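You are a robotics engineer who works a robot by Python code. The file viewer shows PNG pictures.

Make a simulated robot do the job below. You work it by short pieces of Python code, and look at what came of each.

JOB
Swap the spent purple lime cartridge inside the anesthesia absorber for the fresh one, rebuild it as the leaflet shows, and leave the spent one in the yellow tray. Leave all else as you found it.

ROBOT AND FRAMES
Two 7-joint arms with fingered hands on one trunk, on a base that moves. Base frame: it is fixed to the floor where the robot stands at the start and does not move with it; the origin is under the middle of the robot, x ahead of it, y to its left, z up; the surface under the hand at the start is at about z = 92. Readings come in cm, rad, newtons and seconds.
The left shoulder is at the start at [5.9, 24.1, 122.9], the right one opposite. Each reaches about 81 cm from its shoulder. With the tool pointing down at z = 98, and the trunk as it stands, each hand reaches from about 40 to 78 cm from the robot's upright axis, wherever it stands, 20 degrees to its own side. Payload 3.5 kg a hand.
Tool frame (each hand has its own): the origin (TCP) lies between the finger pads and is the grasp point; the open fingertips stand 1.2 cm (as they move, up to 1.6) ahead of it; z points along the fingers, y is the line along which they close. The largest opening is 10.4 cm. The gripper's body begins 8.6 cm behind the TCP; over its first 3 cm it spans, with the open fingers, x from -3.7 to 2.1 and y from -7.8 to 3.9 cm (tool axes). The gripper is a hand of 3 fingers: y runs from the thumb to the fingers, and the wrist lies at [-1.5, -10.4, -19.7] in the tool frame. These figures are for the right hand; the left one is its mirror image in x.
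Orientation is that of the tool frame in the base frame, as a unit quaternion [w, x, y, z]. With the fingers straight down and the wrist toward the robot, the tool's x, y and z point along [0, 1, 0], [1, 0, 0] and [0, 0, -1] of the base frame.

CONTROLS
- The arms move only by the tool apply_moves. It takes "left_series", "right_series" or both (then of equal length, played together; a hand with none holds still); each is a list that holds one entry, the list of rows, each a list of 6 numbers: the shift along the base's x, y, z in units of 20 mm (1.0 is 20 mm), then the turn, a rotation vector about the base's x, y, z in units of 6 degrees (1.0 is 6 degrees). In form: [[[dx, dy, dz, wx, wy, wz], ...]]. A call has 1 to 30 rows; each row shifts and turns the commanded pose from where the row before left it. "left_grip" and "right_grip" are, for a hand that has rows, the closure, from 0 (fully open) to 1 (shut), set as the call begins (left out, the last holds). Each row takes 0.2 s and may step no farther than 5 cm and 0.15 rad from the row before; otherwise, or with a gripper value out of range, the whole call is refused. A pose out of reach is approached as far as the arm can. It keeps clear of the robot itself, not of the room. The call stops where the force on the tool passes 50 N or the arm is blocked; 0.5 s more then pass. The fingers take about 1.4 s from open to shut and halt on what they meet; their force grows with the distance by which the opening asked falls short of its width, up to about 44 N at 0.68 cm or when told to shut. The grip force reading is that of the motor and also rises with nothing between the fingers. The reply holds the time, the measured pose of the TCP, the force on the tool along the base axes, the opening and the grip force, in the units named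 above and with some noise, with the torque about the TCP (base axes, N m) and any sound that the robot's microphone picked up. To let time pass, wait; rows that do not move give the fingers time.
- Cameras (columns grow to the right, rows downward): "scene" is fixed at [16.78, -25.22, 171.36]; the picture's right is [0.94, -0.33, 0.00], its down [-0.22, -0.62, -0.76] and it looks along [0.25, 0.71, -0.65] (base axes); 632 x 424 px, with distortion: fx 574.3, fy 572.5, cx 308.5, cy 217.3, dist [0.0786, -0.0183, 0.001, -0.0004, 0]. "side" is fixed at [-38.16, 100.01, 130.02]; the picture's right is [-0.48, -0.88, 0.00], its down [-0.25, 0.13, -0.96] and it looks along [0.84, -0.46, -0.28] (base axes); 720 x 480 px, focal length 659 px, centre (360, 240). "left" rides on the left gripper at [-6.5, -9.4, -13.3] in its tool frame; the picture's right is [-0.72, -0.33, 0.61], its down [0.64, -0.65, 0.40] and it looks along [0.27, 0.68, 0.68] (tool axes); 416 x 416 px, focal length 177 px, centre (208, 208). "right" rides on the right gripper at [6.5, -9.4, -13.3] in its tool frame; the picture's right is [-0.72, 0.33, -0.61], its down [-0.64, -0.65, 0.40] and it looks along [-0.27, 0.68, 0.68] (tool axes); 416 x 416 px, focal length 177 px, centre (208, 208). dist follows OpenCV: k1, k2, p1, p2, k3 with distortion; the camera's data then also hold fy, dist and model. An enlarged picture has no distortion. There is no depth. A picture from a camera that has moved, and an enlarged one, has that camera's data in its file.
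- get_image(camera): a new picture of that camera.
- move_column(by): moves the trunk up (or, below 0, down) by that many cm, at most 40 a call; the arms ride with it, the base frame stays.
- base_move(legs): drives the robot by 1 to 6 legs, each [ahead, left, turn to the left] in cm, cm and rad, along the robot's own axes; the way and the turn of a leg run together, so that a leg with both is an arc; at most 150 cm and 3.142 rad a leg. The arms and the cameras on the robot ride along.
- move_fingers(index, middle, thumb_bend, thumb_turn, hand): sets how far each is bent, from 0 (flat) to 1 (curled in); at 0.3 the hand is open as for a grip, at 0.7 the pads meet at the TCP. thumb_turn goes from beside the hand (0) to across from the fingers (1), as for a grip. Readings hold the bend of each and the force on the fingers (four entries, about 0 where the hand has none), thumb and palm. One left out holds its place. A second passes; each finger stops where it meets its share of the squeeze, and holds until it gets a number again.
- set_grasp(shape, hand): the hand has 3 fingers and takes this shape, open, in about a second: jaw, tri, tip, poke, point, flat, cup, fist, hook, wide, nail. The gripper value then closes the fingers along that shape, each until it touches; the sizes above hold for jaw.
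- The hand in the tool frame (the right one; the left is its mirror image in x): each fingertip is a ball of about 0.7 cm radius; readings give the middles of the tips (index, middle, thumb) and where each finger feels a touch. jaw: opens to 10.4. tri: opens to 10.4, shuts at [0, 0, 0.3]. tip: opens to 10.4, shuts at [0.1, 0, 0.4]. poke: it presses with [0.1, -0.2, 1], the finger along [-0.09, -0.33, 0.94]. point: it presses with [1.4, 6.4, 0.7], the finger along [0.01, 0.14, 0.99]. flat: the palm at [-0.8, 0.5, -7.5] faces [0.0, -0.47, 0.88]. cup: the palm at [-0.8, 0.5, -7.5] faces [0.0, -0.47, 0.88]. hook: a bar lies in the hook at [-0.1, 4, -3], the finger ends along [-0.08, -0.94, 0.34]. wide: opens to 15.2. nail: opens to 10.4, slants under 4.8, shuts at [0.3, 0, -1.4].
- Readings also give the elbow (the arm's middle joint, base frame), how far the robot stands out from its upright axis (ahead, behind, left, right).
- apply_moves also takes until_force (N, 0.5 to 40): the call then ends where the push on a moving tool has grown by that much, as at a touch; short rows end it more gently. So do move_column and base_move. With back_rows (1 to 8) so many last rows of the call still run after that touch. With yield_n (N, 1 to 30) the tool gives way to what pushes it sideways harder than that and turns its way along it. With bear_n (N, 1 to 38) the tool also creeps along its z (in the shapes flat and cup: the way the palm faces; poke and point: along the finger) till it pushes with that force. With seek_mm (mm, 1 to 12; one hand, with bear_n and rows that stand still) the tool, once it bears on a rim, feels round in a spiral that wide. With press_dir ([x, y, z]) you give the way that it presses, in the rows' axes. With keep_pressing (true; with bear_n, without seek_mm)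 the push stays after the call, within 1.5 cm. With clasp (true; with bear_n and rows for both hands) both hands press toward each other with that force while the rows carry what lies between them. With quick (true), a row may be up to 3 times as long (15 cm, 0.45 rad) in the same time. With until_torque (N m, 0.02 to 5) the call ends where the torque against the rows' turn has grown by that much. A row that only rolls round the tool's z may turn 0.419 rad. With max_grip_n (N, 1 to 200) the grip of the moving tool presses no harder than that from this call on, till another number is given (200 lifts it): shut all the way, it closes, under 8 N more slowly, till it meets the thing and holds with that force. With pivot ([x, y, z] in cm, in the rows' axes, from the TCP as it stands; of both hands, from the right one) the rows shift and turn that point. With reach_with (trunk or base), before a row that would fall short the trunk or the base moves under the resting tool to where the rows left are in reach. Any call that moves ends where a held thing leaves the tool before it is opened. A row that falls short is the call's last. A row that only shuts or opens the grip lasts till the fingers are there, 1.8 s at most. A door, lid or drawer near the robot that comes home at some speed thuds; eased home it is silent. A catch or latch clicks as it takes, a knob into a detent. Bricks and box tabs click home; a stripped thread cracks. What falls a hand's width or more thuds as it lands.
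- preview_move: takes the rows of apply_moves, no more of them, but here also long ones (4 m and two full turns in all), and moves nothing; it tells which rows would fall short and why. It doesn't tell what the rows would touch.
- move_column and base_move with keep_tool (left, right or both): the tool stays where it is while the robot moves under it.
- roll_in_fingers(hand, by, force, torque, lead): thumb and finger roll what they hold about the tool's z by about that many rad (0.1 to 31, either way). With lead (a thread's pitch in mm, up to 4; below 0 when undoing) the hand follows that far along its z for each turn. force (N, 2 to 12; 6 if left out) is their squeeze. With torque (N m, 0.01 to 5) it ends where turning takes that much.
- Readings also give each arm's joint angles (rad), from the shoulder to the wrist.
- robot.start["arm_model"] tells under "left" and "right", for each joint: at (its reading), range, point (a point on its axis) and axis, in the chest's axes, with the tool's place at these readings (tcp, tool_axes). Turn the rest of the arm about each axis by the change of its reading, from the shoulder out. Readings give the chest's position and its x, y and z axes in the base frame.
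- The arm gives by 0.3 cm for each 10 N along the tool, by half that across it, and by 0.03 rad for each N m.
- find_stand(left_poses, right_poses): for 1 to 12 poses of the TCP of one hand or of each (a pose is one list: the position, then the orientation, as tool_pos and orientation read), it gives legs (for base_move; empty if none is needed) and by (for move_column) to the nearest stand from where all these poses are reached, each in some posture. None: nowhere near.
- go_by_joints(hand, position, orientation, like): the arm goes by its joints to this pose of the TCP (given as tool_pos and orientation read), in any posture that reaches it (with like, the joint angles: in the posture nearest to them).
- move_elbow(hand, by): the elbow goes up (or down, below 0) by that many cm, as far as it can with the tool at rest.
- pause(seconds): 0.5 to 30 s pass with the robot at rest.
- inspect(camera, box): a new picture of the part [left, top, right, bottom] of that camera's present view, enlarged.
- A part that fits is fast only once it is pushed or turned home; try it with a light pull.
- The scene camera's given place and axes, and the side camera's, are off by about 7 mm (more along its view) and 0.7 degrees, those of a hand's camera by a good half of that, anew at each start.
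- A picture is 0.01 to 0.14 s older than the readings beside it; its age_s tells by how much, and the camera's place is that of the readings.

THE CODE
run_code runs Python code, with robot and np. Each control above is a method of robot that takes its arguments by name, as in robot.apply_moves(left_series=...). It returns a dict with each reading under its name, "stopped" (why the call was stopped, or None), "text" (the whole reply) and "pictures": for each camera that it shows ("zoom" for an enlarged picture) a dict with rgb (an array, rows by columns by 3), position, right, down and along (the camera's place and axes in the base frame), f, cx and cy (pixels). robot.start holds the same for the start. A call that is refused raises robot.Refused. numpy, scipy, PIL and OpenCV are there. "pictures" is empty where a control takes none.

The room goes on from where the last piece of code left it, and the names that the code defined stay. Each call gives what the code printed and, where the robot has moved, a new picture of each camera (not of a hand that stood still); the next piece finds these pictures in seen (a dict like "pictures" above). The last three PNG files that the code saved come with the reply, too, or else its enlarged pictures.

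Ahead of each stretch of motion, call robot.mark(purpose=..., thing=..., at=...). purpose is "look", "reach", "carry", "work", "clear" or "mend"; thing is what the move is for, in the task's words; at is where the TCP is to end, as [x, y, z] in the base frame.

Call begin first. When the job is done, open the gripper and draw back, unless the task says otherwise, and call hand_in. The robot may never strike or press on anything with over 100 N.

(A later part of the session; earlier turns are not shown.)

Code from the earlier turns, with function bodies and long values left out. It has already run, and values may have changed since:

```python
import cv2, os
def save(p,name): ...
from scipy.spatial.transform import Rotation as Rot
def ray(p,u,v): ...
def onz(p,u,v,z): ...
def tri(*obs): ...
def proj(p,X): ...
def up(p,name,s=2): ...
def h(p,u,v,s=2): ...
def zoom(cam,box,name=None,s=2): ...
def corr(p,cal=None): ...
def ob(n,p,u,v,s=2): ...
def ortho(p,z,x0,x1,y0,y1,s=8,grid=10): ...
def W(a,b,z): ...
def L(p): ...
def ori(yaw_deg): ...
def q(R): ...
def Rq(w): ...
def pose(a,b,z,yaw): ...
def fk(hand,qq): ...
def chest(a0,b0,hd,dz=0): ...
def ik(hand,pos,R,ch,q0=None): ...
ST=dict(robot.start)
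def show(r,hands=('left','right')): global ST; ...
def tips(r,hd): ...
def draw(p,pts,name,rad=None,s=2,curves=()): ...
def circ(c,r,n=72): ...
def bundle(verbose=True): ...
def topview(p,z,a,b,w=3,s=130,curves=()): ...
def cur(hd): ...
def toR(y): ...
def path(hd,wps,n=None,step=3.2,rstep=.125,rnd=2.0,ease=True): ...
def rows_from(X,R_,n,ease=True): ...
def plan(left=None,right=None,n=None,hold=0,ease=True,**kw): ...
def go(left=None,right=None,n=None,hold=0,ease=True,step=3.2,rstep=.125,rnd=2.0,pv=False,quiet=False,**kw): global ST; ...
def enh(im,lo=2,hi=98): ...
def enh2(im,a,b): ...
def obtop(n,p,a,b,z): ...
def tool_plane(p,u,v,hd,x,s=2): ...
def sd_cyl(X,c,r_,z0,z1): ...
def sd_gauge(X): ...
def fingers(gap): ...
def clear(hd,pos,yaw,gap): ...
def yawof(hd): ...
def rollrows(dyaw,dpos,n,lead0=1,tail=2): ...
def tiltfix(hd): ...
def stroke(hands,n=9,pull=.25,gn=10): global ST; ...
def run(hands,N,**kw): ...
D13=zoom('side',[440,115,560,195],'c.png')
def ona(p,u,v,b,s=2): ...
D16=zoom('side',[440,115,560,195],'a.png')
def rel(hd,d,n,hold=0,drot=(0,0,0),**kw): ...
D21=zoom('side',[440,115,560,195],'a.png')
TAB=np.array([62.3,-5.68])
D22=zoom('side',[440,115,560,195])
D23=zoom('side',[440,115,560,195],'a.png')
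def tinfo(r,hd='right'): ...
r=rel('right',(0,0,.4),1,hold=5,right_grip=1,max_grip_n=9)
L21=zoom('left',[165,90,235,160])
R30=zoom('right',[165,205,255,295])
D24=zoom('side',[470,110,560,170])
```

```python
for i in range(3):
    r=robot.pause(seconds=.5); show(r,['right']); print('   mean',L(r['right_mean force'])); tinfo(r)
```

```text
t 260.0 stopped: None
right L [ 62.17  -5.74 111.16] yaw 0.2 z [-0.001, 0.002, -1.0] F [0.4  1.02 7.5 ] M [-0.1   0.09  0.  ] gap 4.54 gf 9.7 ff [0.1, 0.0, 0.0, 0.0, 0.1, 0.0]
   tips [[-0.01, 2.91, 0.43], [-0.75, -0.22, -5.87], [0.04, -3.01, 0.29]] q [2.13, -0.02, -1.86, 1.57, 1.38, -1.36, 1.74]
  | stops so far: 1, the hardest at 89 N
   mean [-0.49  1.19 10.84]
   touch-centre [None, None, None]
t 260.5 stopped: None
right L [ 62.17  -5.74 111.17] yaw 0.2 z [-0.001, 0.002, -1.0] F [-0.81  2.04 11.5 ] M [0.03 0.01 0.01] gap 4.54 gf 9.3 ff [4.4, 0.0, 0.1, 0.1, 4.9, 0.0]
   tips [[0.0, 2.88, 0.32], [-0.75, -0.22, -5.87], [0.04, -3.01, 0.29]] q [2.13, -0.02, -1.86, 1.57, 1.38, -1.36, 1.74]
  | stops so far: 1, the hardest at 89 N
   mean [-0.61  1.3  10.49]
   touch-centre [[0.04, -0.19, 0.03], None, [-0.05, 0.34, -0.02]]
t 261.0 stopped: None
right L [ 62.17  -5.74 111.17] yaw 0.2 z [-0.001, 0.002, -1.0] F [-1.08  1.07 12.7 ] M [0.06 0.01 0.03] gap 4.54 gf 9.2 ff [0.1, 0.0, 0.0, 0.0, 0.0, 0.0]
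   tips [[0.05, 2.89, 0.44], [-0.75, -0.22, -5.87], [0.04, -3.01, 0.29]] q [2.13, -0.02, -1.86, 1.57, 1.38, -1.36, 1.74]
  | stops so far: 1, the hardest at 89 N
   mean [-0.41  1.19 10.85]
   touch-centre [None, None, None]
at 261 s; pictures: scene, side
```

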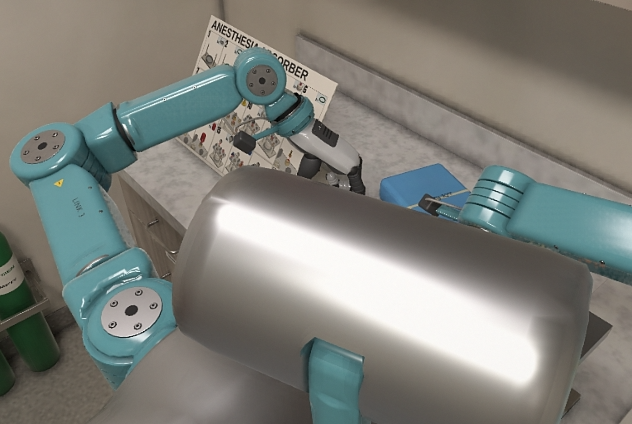

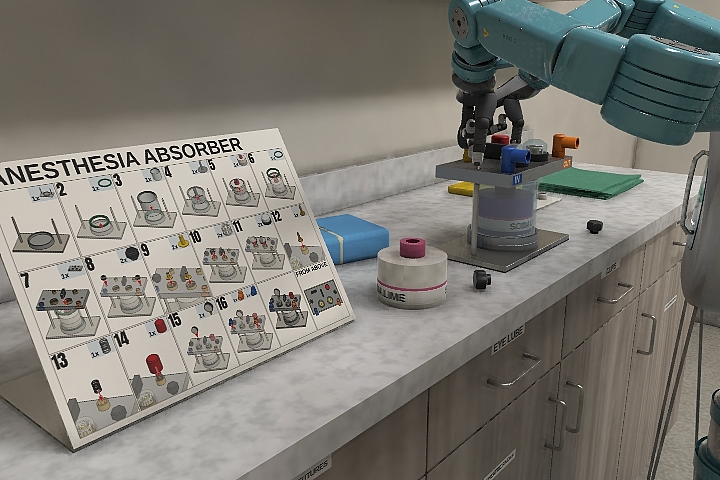

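```python
def gray(p): return cv2.cvtColor(p['rgb'],cv2.COLOR_RGB2GRAY).astype(np.float32)
def shift(a,b,box):
    x0,y0,x1,y1=box; Wm=np.eye(2,3,dtype=np.float32)
    aa=cv2.GaussianBlur(a[y0:y1,x0:x1],(0,0),1);bb=cv2.GaussianBlur(b[y0:y1,x0:x1],(0,0),1)
    _,Wm=cv2.findTransformECC(aa,bb,Wm,cv2.MOTION_TRANSLATION,(3,100,1e-6),None,1); return Wm[:,2]
ref=gray(D21)
BOX={'blue':(350,175,560,350),'orange':(668,105,719,262),'gauge':(95,30,165,290),'tray':(35,390,200,470)}
def headpose(tag=''):
    g=gray(zoom('side',[440,115,560,195]))
    print(tag,{k:np.round(shift(ref,g,b)/34*10,2).tolist() for k,b in BOX.items()},'mm')
for nm,im in (('D13',D13),('D16',D16),('D22',D22),('D23',D23)):
    print(nm,{k:np.round(shift(ref,gray(im),b)/34*10,2).tolist() for k,b in BOX.items()})
headpose('now')
for i in range(3):
    r=robot.pause(seconds=.5); print(r['right_finger forces'],r['right_force'],r['right_mean force']); headpose()
ST=r
```

```text
D13 {'blue': [-0.5600000023841858, 0.009999999776482582], 'orange': [0.36000001430511475, 0.07000000029802322], 'gauge': [-0.18000000715255737, 0.30000001192092896], 'tray': [-0.05000000074505806, -0.019999999552965164]}
D16 {'blue': [-0.5799999833106995, 0.1599999964237213], 'orange': [0.3400000035762787, 0.10999999940395355], 'gauge': [-0.0, 0.0], 'tray': [-0.05999999865889549, 0.11999999731779099]}
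D22 {'blue': [0.05999999865889549, 0.05999999865889549], 'orange': [0.05999999865889549, -0.09000000357627869], 'gauge': [0.1599999964237213, 0.029999999329447746], 'tray': [-0.05000000074505806, 0.11999999731779099]}
D23 {'blue': [0.10000000149011612, 0.05000000074505806], 'orange': [0.20999999344348907, 0.009999999776482582], 'gauge': [0.12999999523162842, 0.019999999552965164], 'tray': [-0.019999999552965164, 0.07999999821186066]}
now {'blue': [0.03999999910593033, 0.009999999776482582], 'orange': [0.10000000149011612, -0.11999999731779099], 'gauge': [0.25999999046325684, -0.009999999776482582], 'tray': [-0.029999999329447746, 0.09000000357627869]} mm
[4.4, 0.0, 0.1, 0.0, 4.8, 0.0] [-1.8, 0.5, 16.2] [-0.96, 1.3, 10.6]
 {'blue': [0.05000000074505806, 0.0], 'orange': [0.10999999940395355, -0.12999999523162842], 'gauge': [0.25999999046325684, -0.009999999776482582], 'tray': [-0.03999999910593033, 0.09000000357627869]} mm
[0.0, 0.1, 0.1, 0.0, 0.0, 0.0] [-1.1, 1.2, 8.1] [-1.38, 0.89, 10.88]
 {'blue': [0.029999999329447746, 0.0], 'orange': [0.10000000149011612, -0.12999999523162842], 'gauge': [0.25999999046325684, -0.019999999552965164], 'tray': [-0.029999999329447746, 0.09000000357627869]} mm
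[4.4, 0.0, 0.0, 0.1, 4.9, 0.1] [-1.2, 1.4, 11.5] [-1.23, 0.58, 10.4]
 {'blue': [0.029999999329447746, -0.009999999776482582], 'orange': [0.10999999940395355, -0.12999999523162842], 'gauge': [0.25999999046325684, -0.029999999329447746], 'tray': [-0.029999999329447746, 0.07999999821186066]} mm
at 263 s; pictures: scene, side, 204_zoom.png, 206_zoom.png, 208_zoom.png
```

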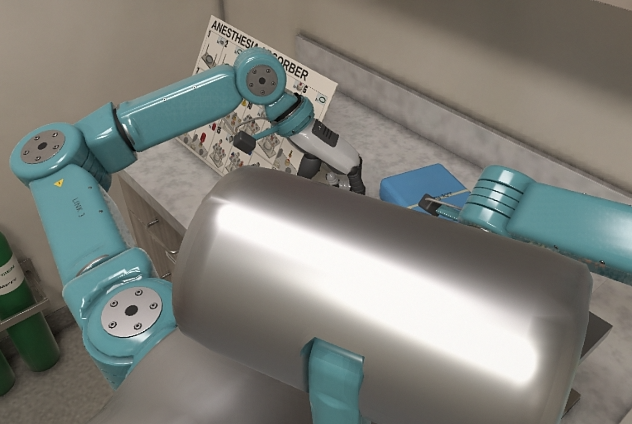

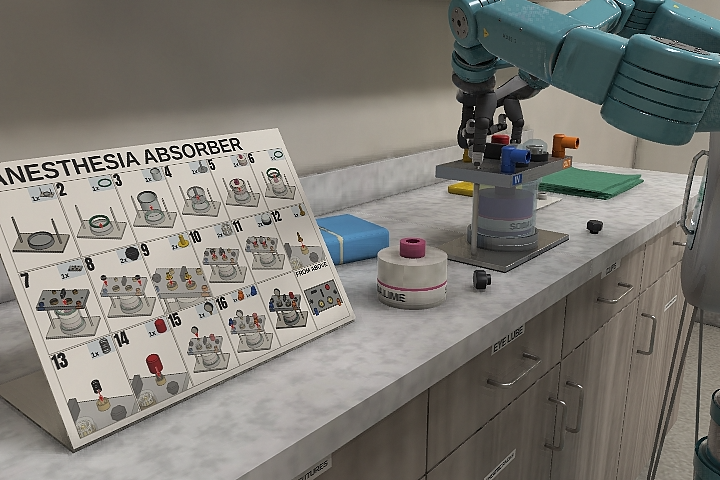

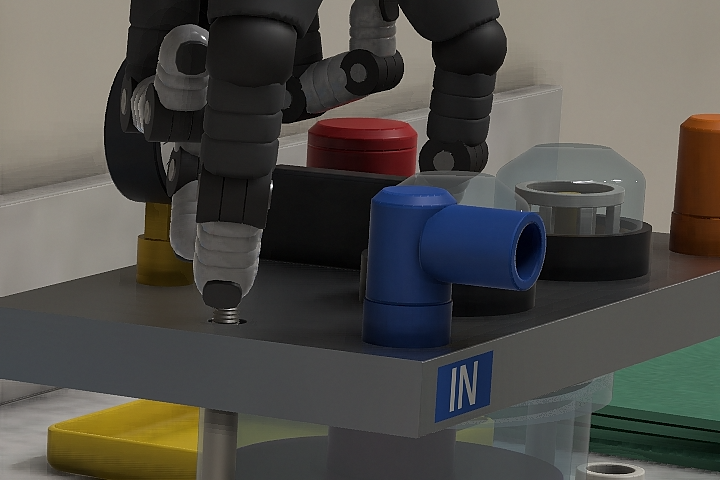

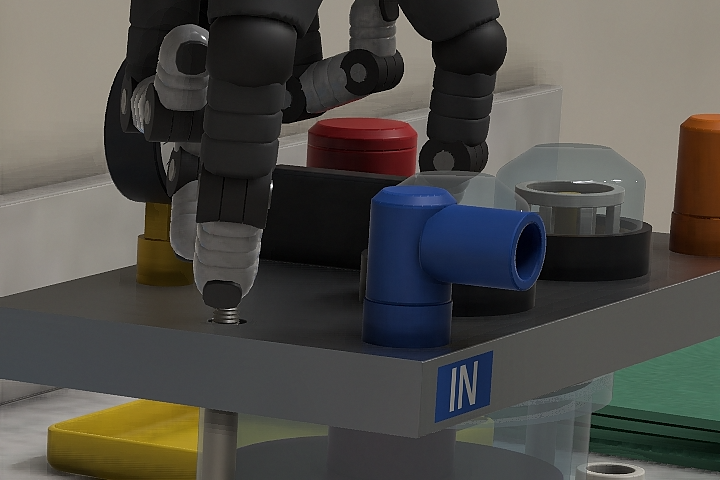

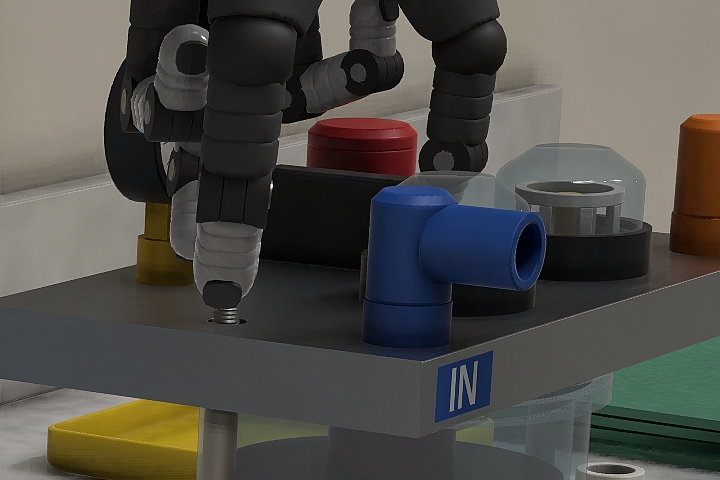

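```python
r=rel('right',(0,0,0),1,right_grip=.45,max_grip_n=200)
r=go(right=[(62.3,-5.7,110.95,0)],n=1)
r=rel('right',(0,0,0),1,hold=3,right_grip=.555); tinfo(r)
def samp(hd='right',n=4):
    global ST
    for i in range(n):
        r=robot.pause(seconds=.5); ST=r
        print('  ',L(r[hd+'_tool_pos']),'ff',r[hd+'_finger forces'],'gf',r[hd+'_grip_force'],'gap',r[hd+'_finger_gap'],'F',L(r[hd+'_force']),'mean',L(r[hd+'_mean force'])); tinfo(r,hd)
samp(n=2)
```

```text
t 264.3 stopped: None
right L [ 62.2   -5.81 111.21] yaw 0.2 z [0.001, 0.003, -1.0] F [-0.06  1.21 -0.4 ] M [ 0.    0.03 -0.02] gap 5.62 gf 0.0 ff [0.0, 0.0, 0.0, 0.0, 0.0, 0.1]
   tips [[-0.01, 3.56, 0.44], [-0.94, -0.36, -4.7], [0.0, -3.6, 0.31]] q [2.13, -0.02, -1.86, 1.57, 1.38, -1.36, 1.74]
  | right joints allow a turn about the tool's z of: [1.047, -2.443] / stops so far: 1, the hardest at 89 N
   mean [-0.65  0.81  4.64]
t 264.9 stopped: None
right L [ 62.29  -5.73 110.4 ] yaw -0.4 z [-0.006, -0.006, -1.0] F [-0.73  0.61  0.6 ] M [ 0.01 -0.01 -0.04] gap 5.66 gf 0.1 ff [0.1, 0.0, 0.1, 0.0, 0.1, 0.1]
   tips [[-0.01, 3.56, 0.44], [-0.94, -0.36, -4.7], [0.0, -3.6, 0.31]] q [2.11, -0.03, -1.86, 1.56, 1.38, -1.36, 1.74]
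  | right joints allow a turn about the tool's z of: [1.047, -2.443] / stops so far: 1, the hardest at 89 N
t 266.6 stopped: None
right L [ 62.28  -5.73 110.43] yaw -0.4 z [-0.005, -0.003, -1.0] F [-0.64 -0.82  0.6 ] M [-0.   -0.01 -0.02] gap 4.39 gf 2.3 ff [2.0, 0.0, 0.0, 0.0, 2.3, 0.1]
   tips [[0.06, 2.91, 0.42], [-0.9, -0.31, -5.67], [0.11, -3.14, 0.31]] q [2.11, -0.03, -1.86, 1.56, 1.38, -1.36, 1.74]
  | right joints allow a turn about the tool's z of: [1.047, -2.443] / stops so far: 1, the hardest at 89 N
   mean [-0.56  0.06  0.3 ]
   touch-centre [[0.0, -0.35, -0.04], None, [-0.04, 0.33, -0.02]]
   [ 62.28  -5.72 110.41] ff [0.8, 0.0, 0.1, 0.1, 1.1, 0.0] gf 1.1 gap 4.48 F [ 0.49 -0.94  0.9 ] mean [-0.09  0.11  0.58]
   touch-centre [[0.0, -0.33, 0.04], None, [-0.02, 0.3, 0.01]]
   [ 62.28  -5.72 110.41] ff [0.7, 0.0, 0.0, 0.1, 1.1, 0.1] gf 0.9 gap 4.51 F [0.07 0.72 0.1 ] mean [-0.22  0.    0.66]
   touch-centre [[-0.05, -0.39, -0.01], None, [-0.06, 0.38, -0.06]]
at 268 s; pictures: scene, right, side
```

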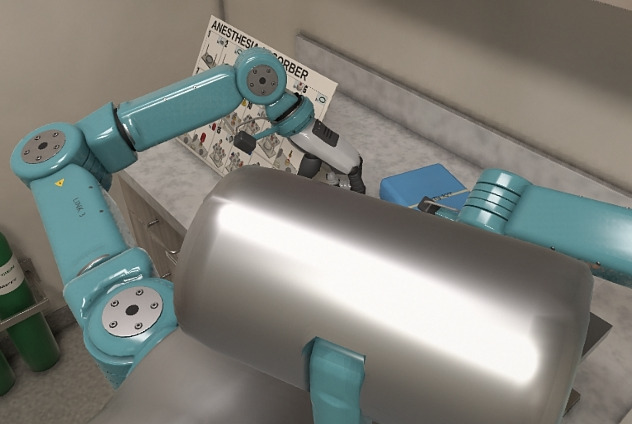

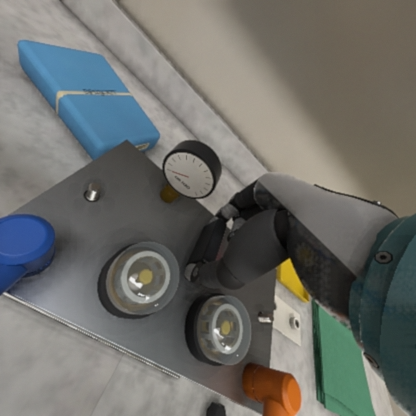

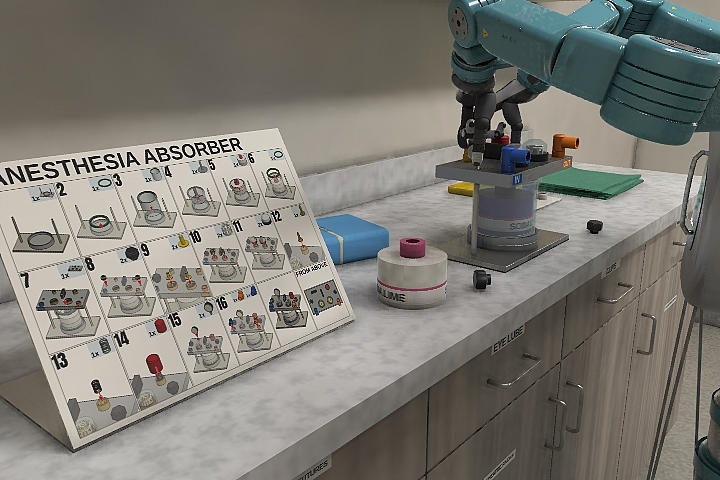

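```python
r=rel('right',(0,0,.3),1,hold=4,right_grip=.59); tinfo(r)
samp(n=3)
```

```text
t 269.0 stopped: None
right L [ 62.27  -5.69 110.74] yaw -0.4 z [-0.005, -0.003, -1.0] F [-0.71  0.39 -2.1 ] M [ 0.01 -0.   -0.02] gap 4.37 gf 8.9 ff [2.5, 0.0, 0.1, 0.1, 3.2, 0.1]
   tips [[0.06, 2.91, 0.42], [-0.87, -0.28, -5.66], [0.11, -3.14, 0.31]] q [2.12, -0.03, -1.86, 1.56, 1.38, -1.37, 1.74]
  | right joints allow a turn about the tool's z of: [1.047, -2.443] / stops so far: 1, the hardest at 89 N
   mean [-0.52 -0.19 -2.78]
   touch-centre [[-0.06, -0.26, 0.07], None, [0.01, 0.42, 0.03]]
   [ 62.3   -5.72 110.76] ff [5.4, 0.0, 0.1, 0.0, 6.5, 0.1] gf 3.8 gap 4.28 F [-1.34  0.42 -2.9 ] mean [-1.11  0.53 -2.88]
   touch-centre [[-0.07, -0.2, 0.02], None, [-0.09, 0.12, 0.03]]
   [ 62.3   -5.72 110.79] ff [5.1, 0.0, 0.1, 0.1, 5.7, 0.1] gf 3.2 gap 4.24 F [-0.57 -0.63 -2.2 ] mean [-0.74 -0.45 -2.67]
   touch-centre [[-0.12, -0.19, 0.04], None, [-0.07, 0.25, 0.01]]
   [ 62.37  -5.69 110.67] ff [4.2, 0.0, 0.0, 0.0, 4.6, 0.0] gf 5.5 gap 4.16 F [-1.04  0.62 -1.8 ] mean [-0.5   0.17 -1.91]
   touch-centre [[0.0, -0.12, -0.03], None, [-0.03, 0.28, -0.1]]
at 270 s; pictures: scene, right, side
```

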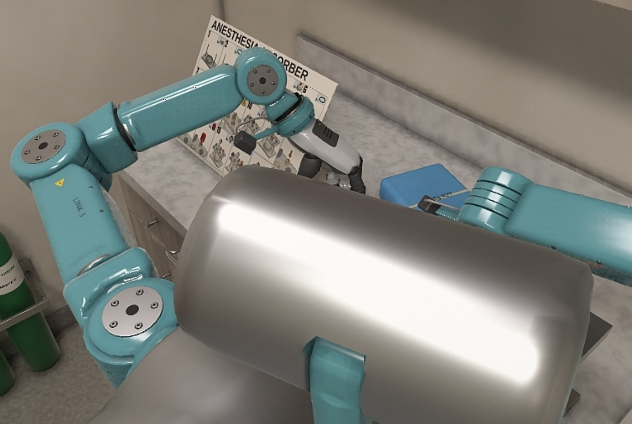

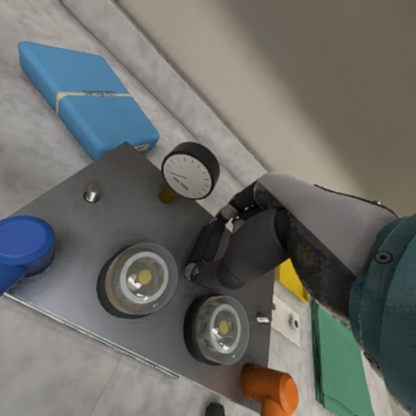

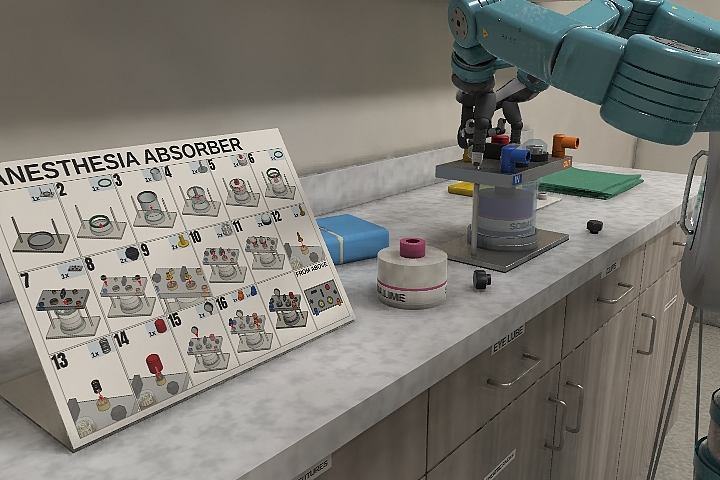

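```python
RED=np.array([64.72,-11.68]); VL=np.array([56.37,-1.7])
CH=lambda:(np.array(ST['chest position']),np.array(ST['chest axes']).T)
def movedchest(da,db,dyaw):
    cp,C=CH(); o=np.array([*ST['robot x, y, heading'][:2],0]); Rz=Rot.from_rotvec([0,0,np.radians(dyaw)]).as_matrix()
    return o+Rz@(cp-o)+W(da,db,0),Rz@C
HC=np.array([59.95,-5.7])
def grips(c,z,rot,yl=0,yr=90):
    Rz=Rot.from_rotvec([0,0,np.radians(rot)]).as_matrix()[:2,:2]
    return (*(c+Rz@(VL-HC)),110.6+z,yl+rot),(*(c+Rz@(RED-HC)),111.5+z,yr+rot)
for mv in [(0,0,0),(0,-10,0),(0,-8,-8)]:
    print('base',mv); ch=movedchest(*mv)
    for c,z,rot in [(HC,0,0),(HC,6,0),(np.array([58,-45]),6,0),(np.array([58,-45]),-15,0)]:
        gl,gr=grips(c,z,rot,-15,75)
        for hd,g in (('left',gl),('right',gr)):
            qq,e1,e2,mg,el=ik(hd,W(*g[:3]),ori(g[3]),ch,ST[hd+'_joint angles']); print('  ',hd,np.round(g,1),qq,'%.2f %.2f %.2f'%(e1,e2,mg),el)
robot.mark(purpose='mend',thing='hold on the absorber head (red cap and valve ring)',at=list(map(float,W(*RED,111.5))))
p,_=cur('right')
s=plan(right=[(p[0],p[1],115.5,0),(63.8,-9.5,118.6,20),(*RED,118.6,75)],step=2.6,rstep=.135,rnd=1); s['right_series'][0].insert(0,[0.]*6)
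r=robot.apply_moves(right_grip=.4,**s); show(r,['right'])
show(robot.set_grasp(shape='tri',hand='right'),['right'])
```

```text
base (0, 0, 0)
   left [ 56.4  -1.7 110.6 -15. ] [ 1.79  0.79 -1.47  2.24  1.17 -1.36  1.11] 0.00 0.00 0.28 [ 37.46  28.72 127.31]
   right [ 64.7 -11.7 111.5  75. ] [ 1.64  0.4  -1.3   1.55  1.57 -1.19 -0.05] 0.00 0.00 0.80 [ 52.44 -46.9  124.18]
   left [ 56.4  -1.7 116.6 -15. ] [ 1.96  0.77 -1.46  2.17  1.37 -1.38  1.06] 0.00 0.00 0.35 [ 36.94  28.24 131.44]
   right [ 64.7 -11.7 117.5  75. ] [ 1.77  0.38 -1.28  1.48  1.68 -1.26 -0.06] 0.00 0.00 0.75 [ 52.35 -46.15 128.05]
   left [ 54.4 -41.  116.6 -15. ] [ 2.15 -0.4  -1.56  1.1   1.43 -1.36  1.34] 7.96 0.14 0.00 [ 42.05  -4.87 136.77]
   right [ 62.8 -51.  117.5  75. ] [ 1.68  1.29 -1.15  1.54  2.07 -1.58 -0.83] 0.00 0.00 0.42 [ 36.86 -67.88 125.64]
   left [ 54.4 -41.   95.6 -15. ] [ 1.28 -0.4  -1.56  1.16  0.56 -1.45  1.32] 9.13 0.14 0.00 [ 43.14  -4.74 114.24]
   right [ 62.8 -51.   96.5  75. ] [ 0.82  1.29 -0.78  1.6   1.92 -1.19 -1.08] 0.00 0.00 0.82 [ 34.43 -68.29 117.83]
base (0, -10, 0)
   left [ 56.4  -1.7 110.6 -15. ] [ 1.57  1.09 -1.23  2.22  1.25 -1.32  0.76] 0.00 0.00 0.29 [ 30.02  23.94 123.65]
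   right [ 64.7 -11.7 111.5  75. ] [ 1.69  0.09 -1.35  1.25  1.54 -1.14 -0.04] 0.00 0.00 0.49 [ 52.74 -47.37 125.51]
   left [ 56.4  -1.7 116.6 -15. ] [ 1.8   1.07 -1.28  2.16  1.42 -1.39  0.73] 0.00 0.00 0.36 [ 30.57  23.51 127.34]
   right [ 64.7 -11.7 117.5  75. ] [ 1.82  0.06 -1.34  1.16  1.65 -1.21 -0.07] 0.00 0.00 0.46 [ 52.22 -46.57 129.42]
   left [ 54.4 -41.  116.6 -15. ] [ 2.14 -0.2  -1.57  1.57  1.39 -1.38  1.46] 0.00 0.00 0.21 [ 43.7   -8.89 137.4 ]
   right [ 62.8 -51.  117.5  75. ] [ 1.64  1.15 -1.1   1.72  1.98 -1.46 -0.54] 0.00 0.00 0.54 [ 40.56 -75.58 125.2 ]
   left [ 54.4 -41.   95.6 -15. ] [ 1.35 -0.2  -1.61  1.61  0.62 -1.51  1.44] 0.00 0.00 0.20 [ 45.31  -8.86 115.23]
   right [ 62.8 -51.   96.5  75. ] [ 0.96  1.16 -0.93  1.78  1.73 -1.1  -0.76] 0.00 0.00 0.73 [ 37.72 -76.18 116.29]
base (0, -8, -8)
   left [ 56.4  -1.7 110.6 -15. ] [ 1.49  1.26 -1.13  2.36  1.24 -1.38  0.86] 0.00 0.00 0.15 [ 32.61  25.67 123.48]
   right [ 64.7 -11.7 111.5  75. ] [ 1.72 -0.07 -1.4   1.08  1.66 -1.11 -0.19] 0.00 0.00 0.33 [ 49.28 -45.81 126.44]
   left [ 56.4  -1.7 116.6 -15. ] [ 1.78  1.22 -1.22  2.29  1.43 -1.46  0.83] 0.00 0.00 0.23 [ 33.43  25.2  126.78]
   right [ 64.7 -11.7 117.5  75. ] [ 1.85 -0.1  -1.38  0.99  1.77 -1.18 -0.22] 0.00 0.00 0.30 [ 48.59 -44.85 130.36]
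   left [ 54.4 -41.  116.6 -15. ] [ 2.14 -0.12 -1.6   1.62  1.39 -1.43  1.55] 0.00 0.00 0.28 [ 46.54  -8.95 137.78]
   right [ 62.8 -51.  117.5  75. ] [ 1.71  0.94 -1.2   1.55  2.   -1.47 -0.65] 0.00 0.00 0.54 [ 38.69 -73.34 126.21]
   left [ 54.4 -41.   95.6 -15. ] [ 1.43 -0.13 -1.66  1.66  0.68 -1.53  1.58] 0.00 0.00 0.27 [ 48.8   -9.2  117.05]
   right [ 62.8 -51.   96.5  75. ] [ 1.11  0.95 -1.03  1.61  1.72 -1.19 -0.84] 0.00 0.00 0.82 [ 36.27 -73.47 115.11]
t 274.5 stopped: None
right L [ 64.67 -11.69 118.67] yaw 75.4 z [0.006, 0.0, -1.0] F [-0.04  0.45 -0.2 ] M [-0.04  0.01 -0.01] gap 6.63 gf 0.2 ff [0.0, 0.0, 0.0, 0.0, 0.1, 0.1]
   tips [[-0.13, 3.92, 0.37], [-0.92, -0.41, -4.74], [-0.02, -3.96, 0.34]] q [1.92, 0.4, -1.47, 1.46, 1.84, -1.14, -0.1]
  | right joints allow a turn about the tool's z of: [2.618, -1.047] / stops so far: 1, the hardest at 89 N
t 275.4 stopped: None
right L [ 64.7  -11.7  118.68] yaw 75.1 z [0.004, 0.001, -1.0] F [-0.28  0.11 -0.5 ] M [ 0.01 -0.01  0.  ] gap 9.73 gf 0.1 ff [0.1, 0.0, 0.0, 0.0, 0.0, 0.0]
   tips [[0.79, 5.91, 0.25], [-0.89, 5.6, 0.46], [0.02, -5.86, 0.19]] q [1.92, 0.4, -1.48, 1.46, 1.84, -1.14, -0.1]
  | stops so far: 1, the hardest at 89 N
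at 275 s; pictures: scene, right, side
```

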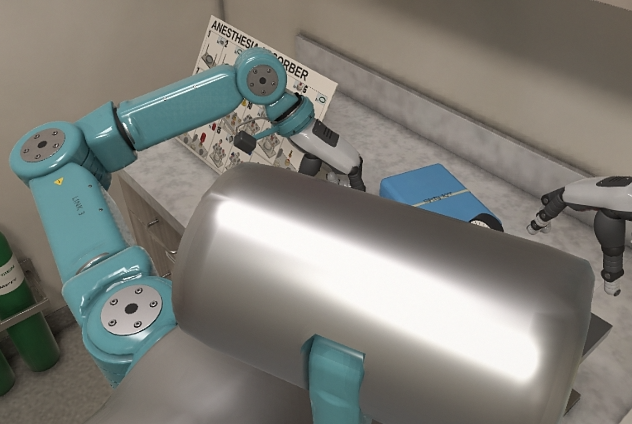

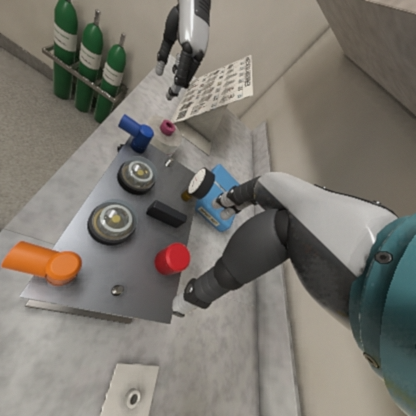

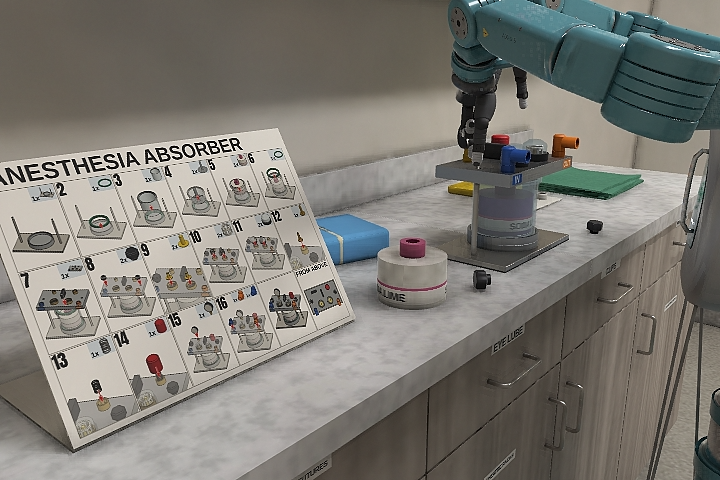

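```python
R31=zoom('right',[90,140,230,280])
save(np.hstack([topview(R31,112.8,*RED,3,100,[1.45]),topview(R31,111.53,*VL,3,100,[2.4])]),'a.png')
r=go(right=[(*RED,111.5,75)],step=2,right_grip=.52)
r=rel('right',(0,0,0),1,hold=5,right_grip=1,max_grip_n=10); tinfo(r)
samp(n=3)
```

```text
t 277.0 stopped: None
right L [ 64.68 -11.64 111.49] yaw 75.1 z [0.004, 0.001, -1.0] F [-0.    0.54  0.2 ] M [ 0.04 -0.01  0.01] gap 4.98 gf 0.0 ff [0.1, 0.0, 0.0, 0.0, 0.0, 0.0]
   tips [[0.74, 3.18, 0.37], [-0.91, 3.15, 0.42], [-0.04, -3.21, 0.29]] q [1.79, 0.43, -1.51, 1.56, 1.72, -1.04, -0.06]
  | right joints allow a turn about the tool's z of: [2.793, -1.222] / stops so far: 1, the hardest at 89 N
t 279.3 stopped: None
right L [ 64.69 -11.63 111.49] yaw 75.0 z [0.004, 0.001, -1.0] F [ 0.61  0.73 -0.1 ] M [-0.02 -0.   -0.06] gap 2.97 gf 9.6 ff [5.4, 4.2, 0.0, 0.1, 8.7, 0.1]
   tips [[1.04, 2.04, 0.46], [-0.86, 2.08, 0.27], [0.07, -2.28, 0.34]] q [1.79, 0.43, -1.51, 1.56, 1.72, -1.04, -0.06]
  | right joints allow a turn about the tool's z of: [2.793, -1.222] / stops so far: 1, the hardest at 89 N
   mean [-0.14  0.32 -0.04]
   touch-centre [[-0.32, -0.5, 0.03], [0.14, -0.51, 0.09], [-0.2, 0.55, -0.03]]
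   [ 64.69 -11.63 111.49] ff [5.3, 4.0, 0.0, 0.1, 8.7, 0.0] gf 10.0 gap 2.97 F [ 0.87 -0.24 -0.4 ] mean [-0.19  0.51 -0.07]
   touch-centre [[-0.41, -0.51, -0.13], [0.26, -0.44, -0.01], [-0.23, 0.52, -0.03]]
   [ 64.69 -11.63 111.49] ff [5.3, 4.2, 0.0, 0.0, 8.7, 0.1] gf 10.1 gap 2.97 F [0.46 0.36 1.1 ] mean [-0.2   0.39 -0.08]
   touch-centre [[-0.44, -0.46, 0.06], [0.15, -0.5, 0.07], [-0.09, 0.49, -0.06]]
   [ 64.69 -11.63 111.49] ff [5.3, 4.2, 0.1, 0.0, 8.7, 0.0] gf 9.9 gap 2.97 F [ 0.07  0.19 -0.4 ] mean [ 0.09  0.56 -0.02]
   touch-centre [[-0.36, -0.48, -0.07], [0.12, -0.56, -0.01], [-0.18, 0.42, -0.06]]
at 281 s; pictures: scene, right, side, a.png
```

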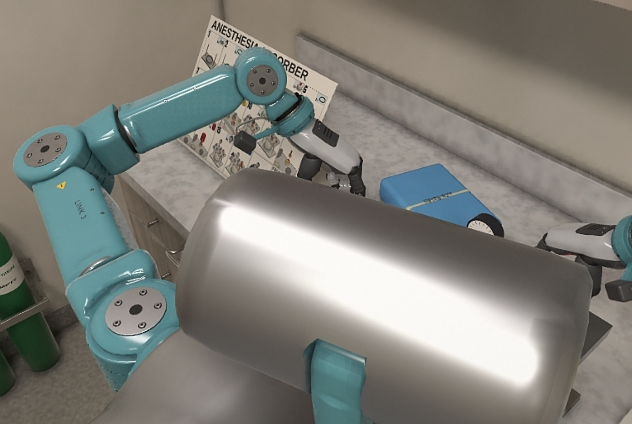

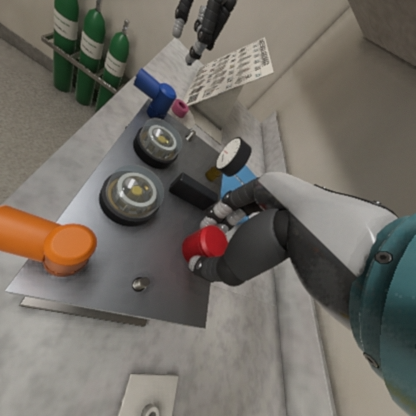

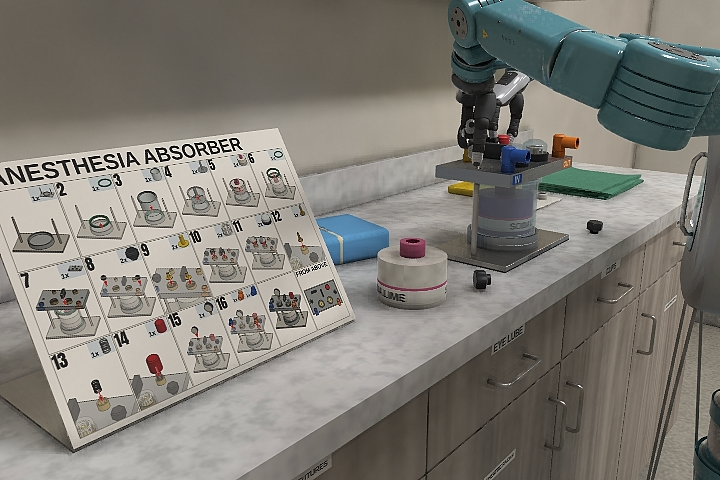

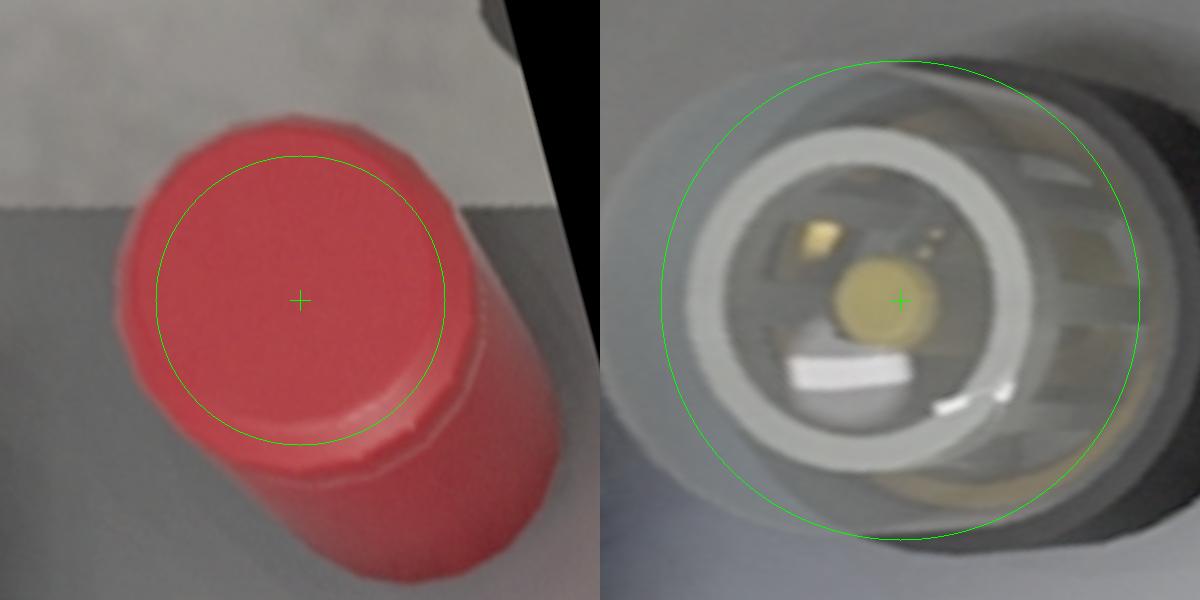

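```python
VL=np.array([56.37,-1.63])
robot.mark(purpose='reach',thing='absorber head (left valve ring)',at=list(map(float,W(*VL,110.7))))
show(robot.set_grasp(shape='tri',hand='left'),['left'])
r=go(left=[(54.5,9,117.5,-35),(*VL,117,-15),(*VL,112.2,-15)],step=3,rnd=2,left_grip=.37)
L22=zoom('left',[140,170,290,320]); draw(L22,list(tips(ST,'left')),'b.png',.7)
save(topview(L22,110.55,*VL,5,80,[2.65]),'a.png'); print([L(t) for t in tips(ST,'left')])
```

```text
t 281.8 stopped: None
left L [ 52.51  19.06 114.07] yaw -52.2 z [0.006, 0.001, -1.0] F [ 0.28 -0.11  0.4 ] M [-0.01  0.01  0.  ] gap 9.69 gf 0.0 ff [0.0, 0.0, 0.0, 0.1, 0.0, 0.0]
   tips [[-0.8, 5.74, 0.4], [0.97, 5.46, 0.47], [0.03, -5.8, 0.17]] q [1.73, 1.38, -1.32, 1.91, 1.98, -1.28, -0.48]
  | stops so far: 1, the hardest at 89 N
t 284.5 stopped: None
left L [ 56.5   -1.83 112.16] yaw -14.8 z [0.002, 0.001, -1.0] F [ 0.13  0.06 -0.5 ] M [-0.05  0.02  0.  ] gap 6.71 gf 0.1 ff [0.1, 0.0, 0.1, 0.0, 0.1, 0.0]
   tips [[-0.73, 4.05, 0.42], [0.92, 4.03, 0.41], [0.0, -3.99, 0.3]] q [1.91, 0.78, -1.48, 2.22, 1.29, -1.37, 1.1]
  | left joints allow a turn about the tool's z of: [3.665, -2.618] / stops so far: 1, the hardest at 89 N
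[array([ 60.23,  -3.57, 111.75]), array([ 60.63,  -1.97, 111.76]), array([ 52.64,  -0.81, 111.85])]
at 285 s; pictures: scene, left, side, b.png, a.png
```

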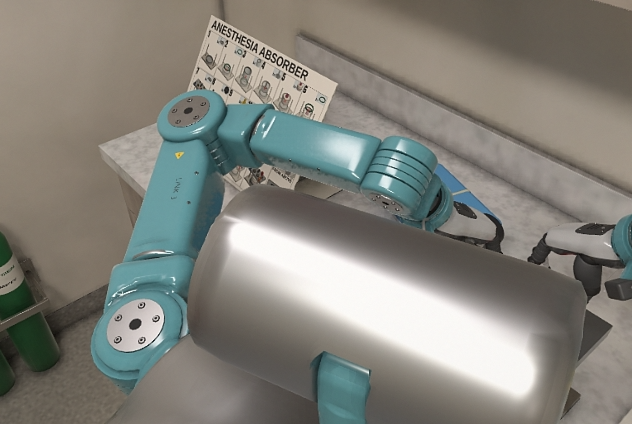

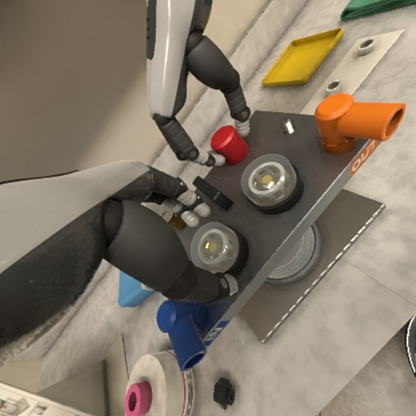

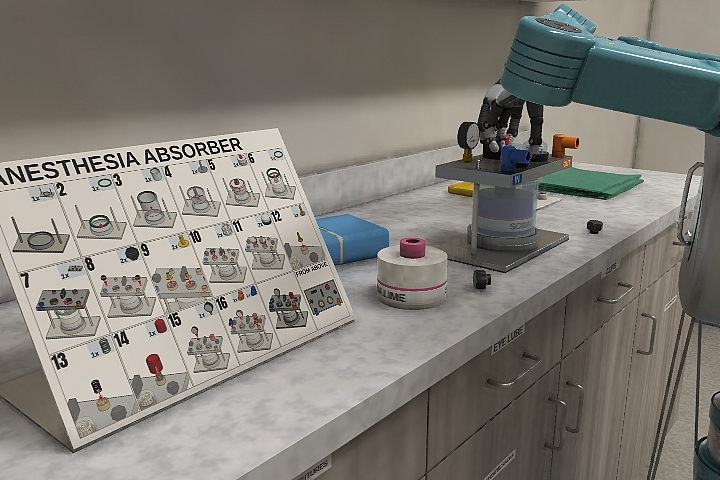

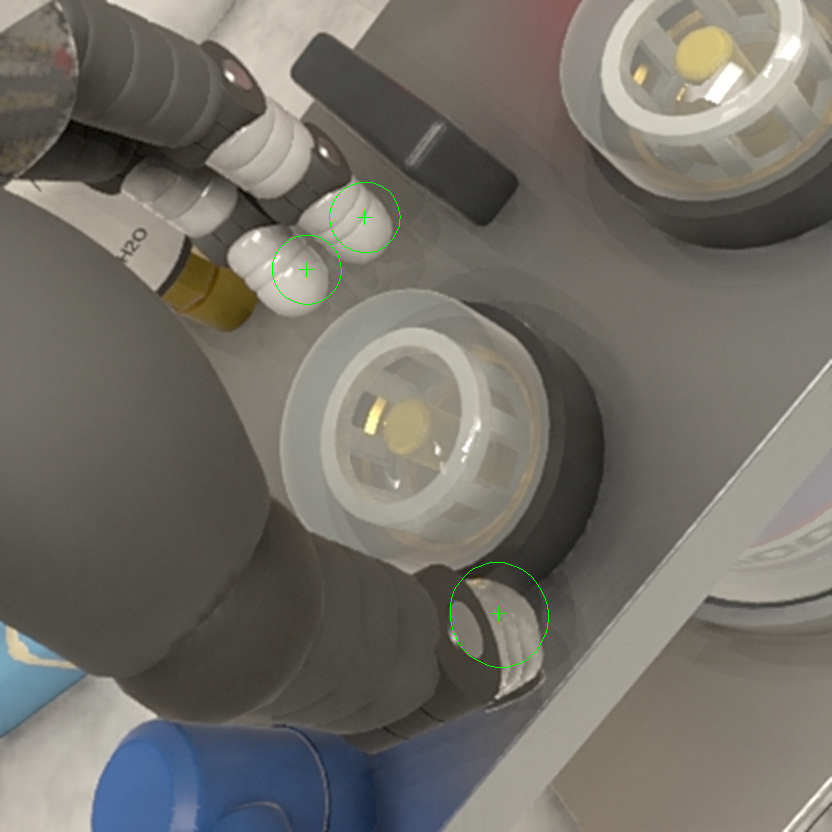

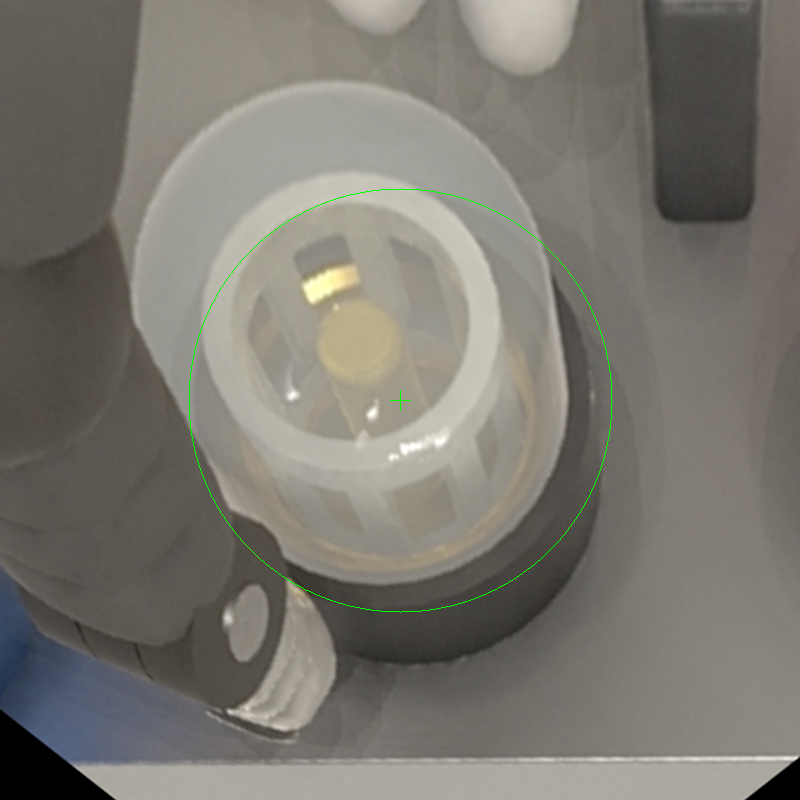

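```python
VL=np.array([56.33,-1.53])
r=go(left=[(*VL,110.75,-15)],n=2)
r=robot.apply_moves(left_series=[[[0.]*6]*6],right_series=[[[0.]*6]*6],left_grip=1,right_grip=1,max_grip_n=15); show(r); tinfo(r,'left'); tinfo(r)
samp('left',2)
```

```text
t 285.4 stopped: None
left L [ 56.31  -1.5  110.84] yaw -15.0 z [0.001, 0.003, -1.0] F [-0.87  0.24 -0.2 ] M [-0.02 -0.05  0.  ] gap 6.71 gf 0.1 ff [0.0, 0.1, 0.0, 0.0, 0.1, 0.0]
   tips [[-0.73, 4.05, 0.42], [0.92, 4.03, 0.41], [0.0, -3.99, 0.3]] q [1.88, 0.8, -1.49, 2.24, 1.25, -1.36, 1.11]
  | left joints allow a turn about the tool's z of: [3.665, -2.618] / stops so far: 1, the hardest at 89 N
t 287.9 stopped: None
left L [ 56.33  -1.47 110.79] yaw -15.0 z [0.002, 0.001, -1.0] F [ 0.63 -0.03 -0.1 ] M [-0.04  0.01 -0.01] gap 4.47 gf 15.1 ff [7.8, 7.0, 0.1, 0.0, 13.8, 0.0]
   tips [[-0.89, 3.08, 0.45], [0.85, 2.96, 0.43], [-0.06, -2.83, 0.22]] q [1.88, 0.8, -1.49, 2.24, 1.25, -1.35, 1.11]
right L [ 64.67 -11.62 111.48] yaw 75.1 z [0.001, -0.003, -1.0] F [-1.25  0.92  0.6 ] M [-0.    0.05 -0.03] gap 2.85 gf 14.9 ff [7.0, 6.0, 0.1, 0.0, 12.8, 0.1]
   tips [[0.91, 1.97, 0.31], [-0.99, 2.05, 0.26], [-0.02, -2.28, 0.34]] q [1.83, 0.43, -1.5, 1.55, 1.74, -1.07, -0.05]
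  | left joints allow a turn about the tool's z of: [3.665, -2.618] / right joints allow a turn about the tool's z of: [2.793, -1.222] / stops so far: 1, the hardest at 89 N
   touch-centre [[0.07, -0.48, -0.01], [-0.09, -0.52, -0.07], [-0.12, 0.46, 0.06]]
   touch-centre [[-0.17, -0.3, 0.17], [0.19, -0.48, 0.02], [-0.13, 0.53, -0.03]]
   [ 56.33  -1.47 110.79] ff [7.7, 7.0, 0.0, 0.1, 13.7, 0.0] gf 14.6 gap 4.47 F [ 0.8   0.12 -0.1 ] mean [1.41 0.27 0.22]
   touch-centre [[0.09, -0.5, -0.02], [-0.05, -0.47, -0.04], [-0.03, 0.43, 0.08]]
   [ 56.33  -1.47 110.79] ff [7.8, 7.1, 0.0, 0.1, 13.7, 0.0] gf 14.6 gap 4.47 F [1.04 0.45 0.6 ] mean [ 1.25  0.48 -0.26]
   touch-centre [[0.08, -0.5, -0.08], [-0.08, -0.49, -0.03], [0.01, 0.38, 0.11]]
at 289 s; pictures: scene, left, side
```

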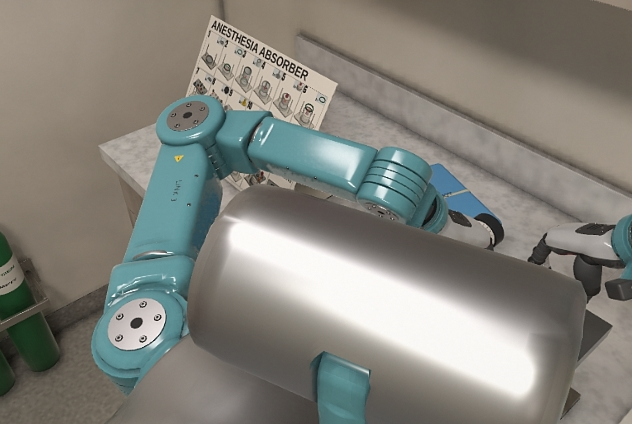

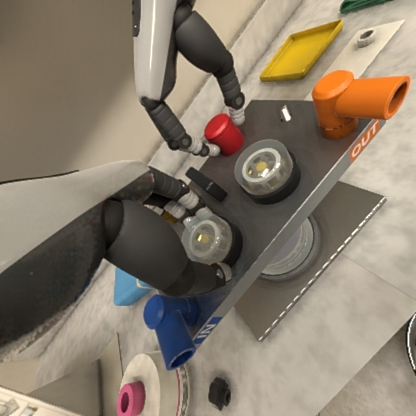

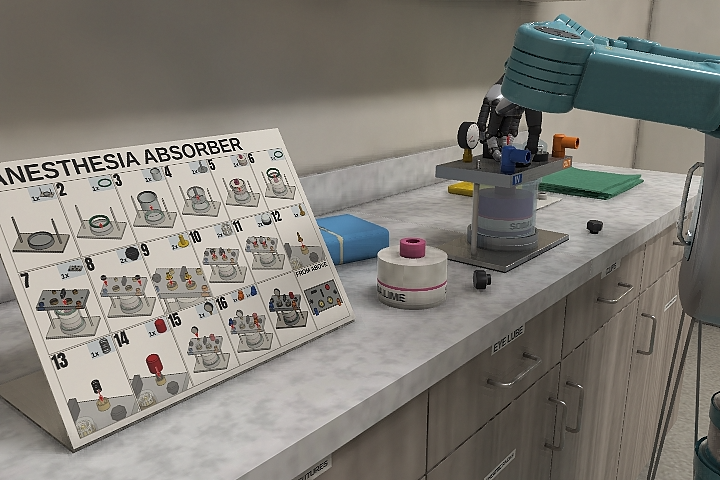

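```python
G0={hd:(L(ST[hd+'_tool_pos']),Rq(ST[hd+'_orientation'])) for hd in ('left','right')}
D25=zoom('side',[430,95,610,215]); L23=zoom('left',[0,0,416,416]); R32=zoom('right',[0,0,416,416])
robot.mark(purpose='carry',thing='absorber head to the counter',at=list(map(float,W(62.8,-51,96.5))))
def rel2(dl,dr,n,hold=0,**kw):
    mk=lambda d:[[[float(x) for x in np.concatenate([W(*d[:3])/2/n,W(*(d[3:] if len(d)>3 else (0,0,0)))/6/n])] for _ in range(n)]+[[0.]*6]*hold]
    r=robot.apply_moves(left_series=mk(dl),right_series=mk(dr),**kw); show(r)
    for hd in ('left','right'):
        if hd+'_mean force' in r: print('   mean',hd,L(r[hd+'_mean force']))
    return r
r=rel2((0,0,1.1),(0,0,1.0),4,hold=2,until_force=14); tinfo(r,'left'); tinfo(r)
D26=zoom('side',[430,95,610,215],'b.png'); up(D25,'a.png')
```

```text
t 290.3 stopped: None
left L [ 56.17  -1.33 111.7 ] yaw -15.0 z [-0.003, 0.005, -1.0] F [ 3.01 -0.54 -7.3 ] M [ 0.04  0.04 -0.01] gap 4.42 gf 15.3 ff [8.1, 7.1, 0.1, 0.0, 12.3, 0.0]
   tips [[-0.89, 3.08, 0.45], [0.81, 2.96, 0.36], [-0.06, -2.83, 0.22]] q [1.9, 0.8, -1.48, 2.23, 1.27, -1.37, 1.1]
right L [ 64.67 -11.55 112.04] yaw 75.1 z [-0.005, -0.003, -1.0] F [-2.6   0.49 -6.7 ] M [ 0.04 -0.03 -0.02] gap 2.73 gf 15.0 ff [7.2, 5.6, 0.0, 0.0, 13.1, 0.0]
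   tips [[0.91, 1.97, 0.31], [-0.99, 2.05, 0.26], [-0.02, -2.28, 0.34]] q [1.84, 0.42, -1.48, 1.54, 1.75, -1.09, -0.06]
  | left joints allow a turn about the tool's z of: [3.665, -2.618] / right joints allow a turn about the tool's z of: [2.793, -1.222] / stops so far: 1, the hardest at 89 N
   mean left [ 2.84 -0.92 -8.11]
   mean right [-4.17  0.83 -5.8 ]
   touch-centre [[0.09, -0.39, -0.1], [-0.05, -0.43, 0.04], [-0.09, 0.36, 0.04]]
   touch-centre [[-0.15, -0.41, 0.07], [0.19, -0.51, 0.15], [-0.11, 0.56, -0.02]]
at 290 s; pictures: scene, right, left, side, b.png, a.png
```

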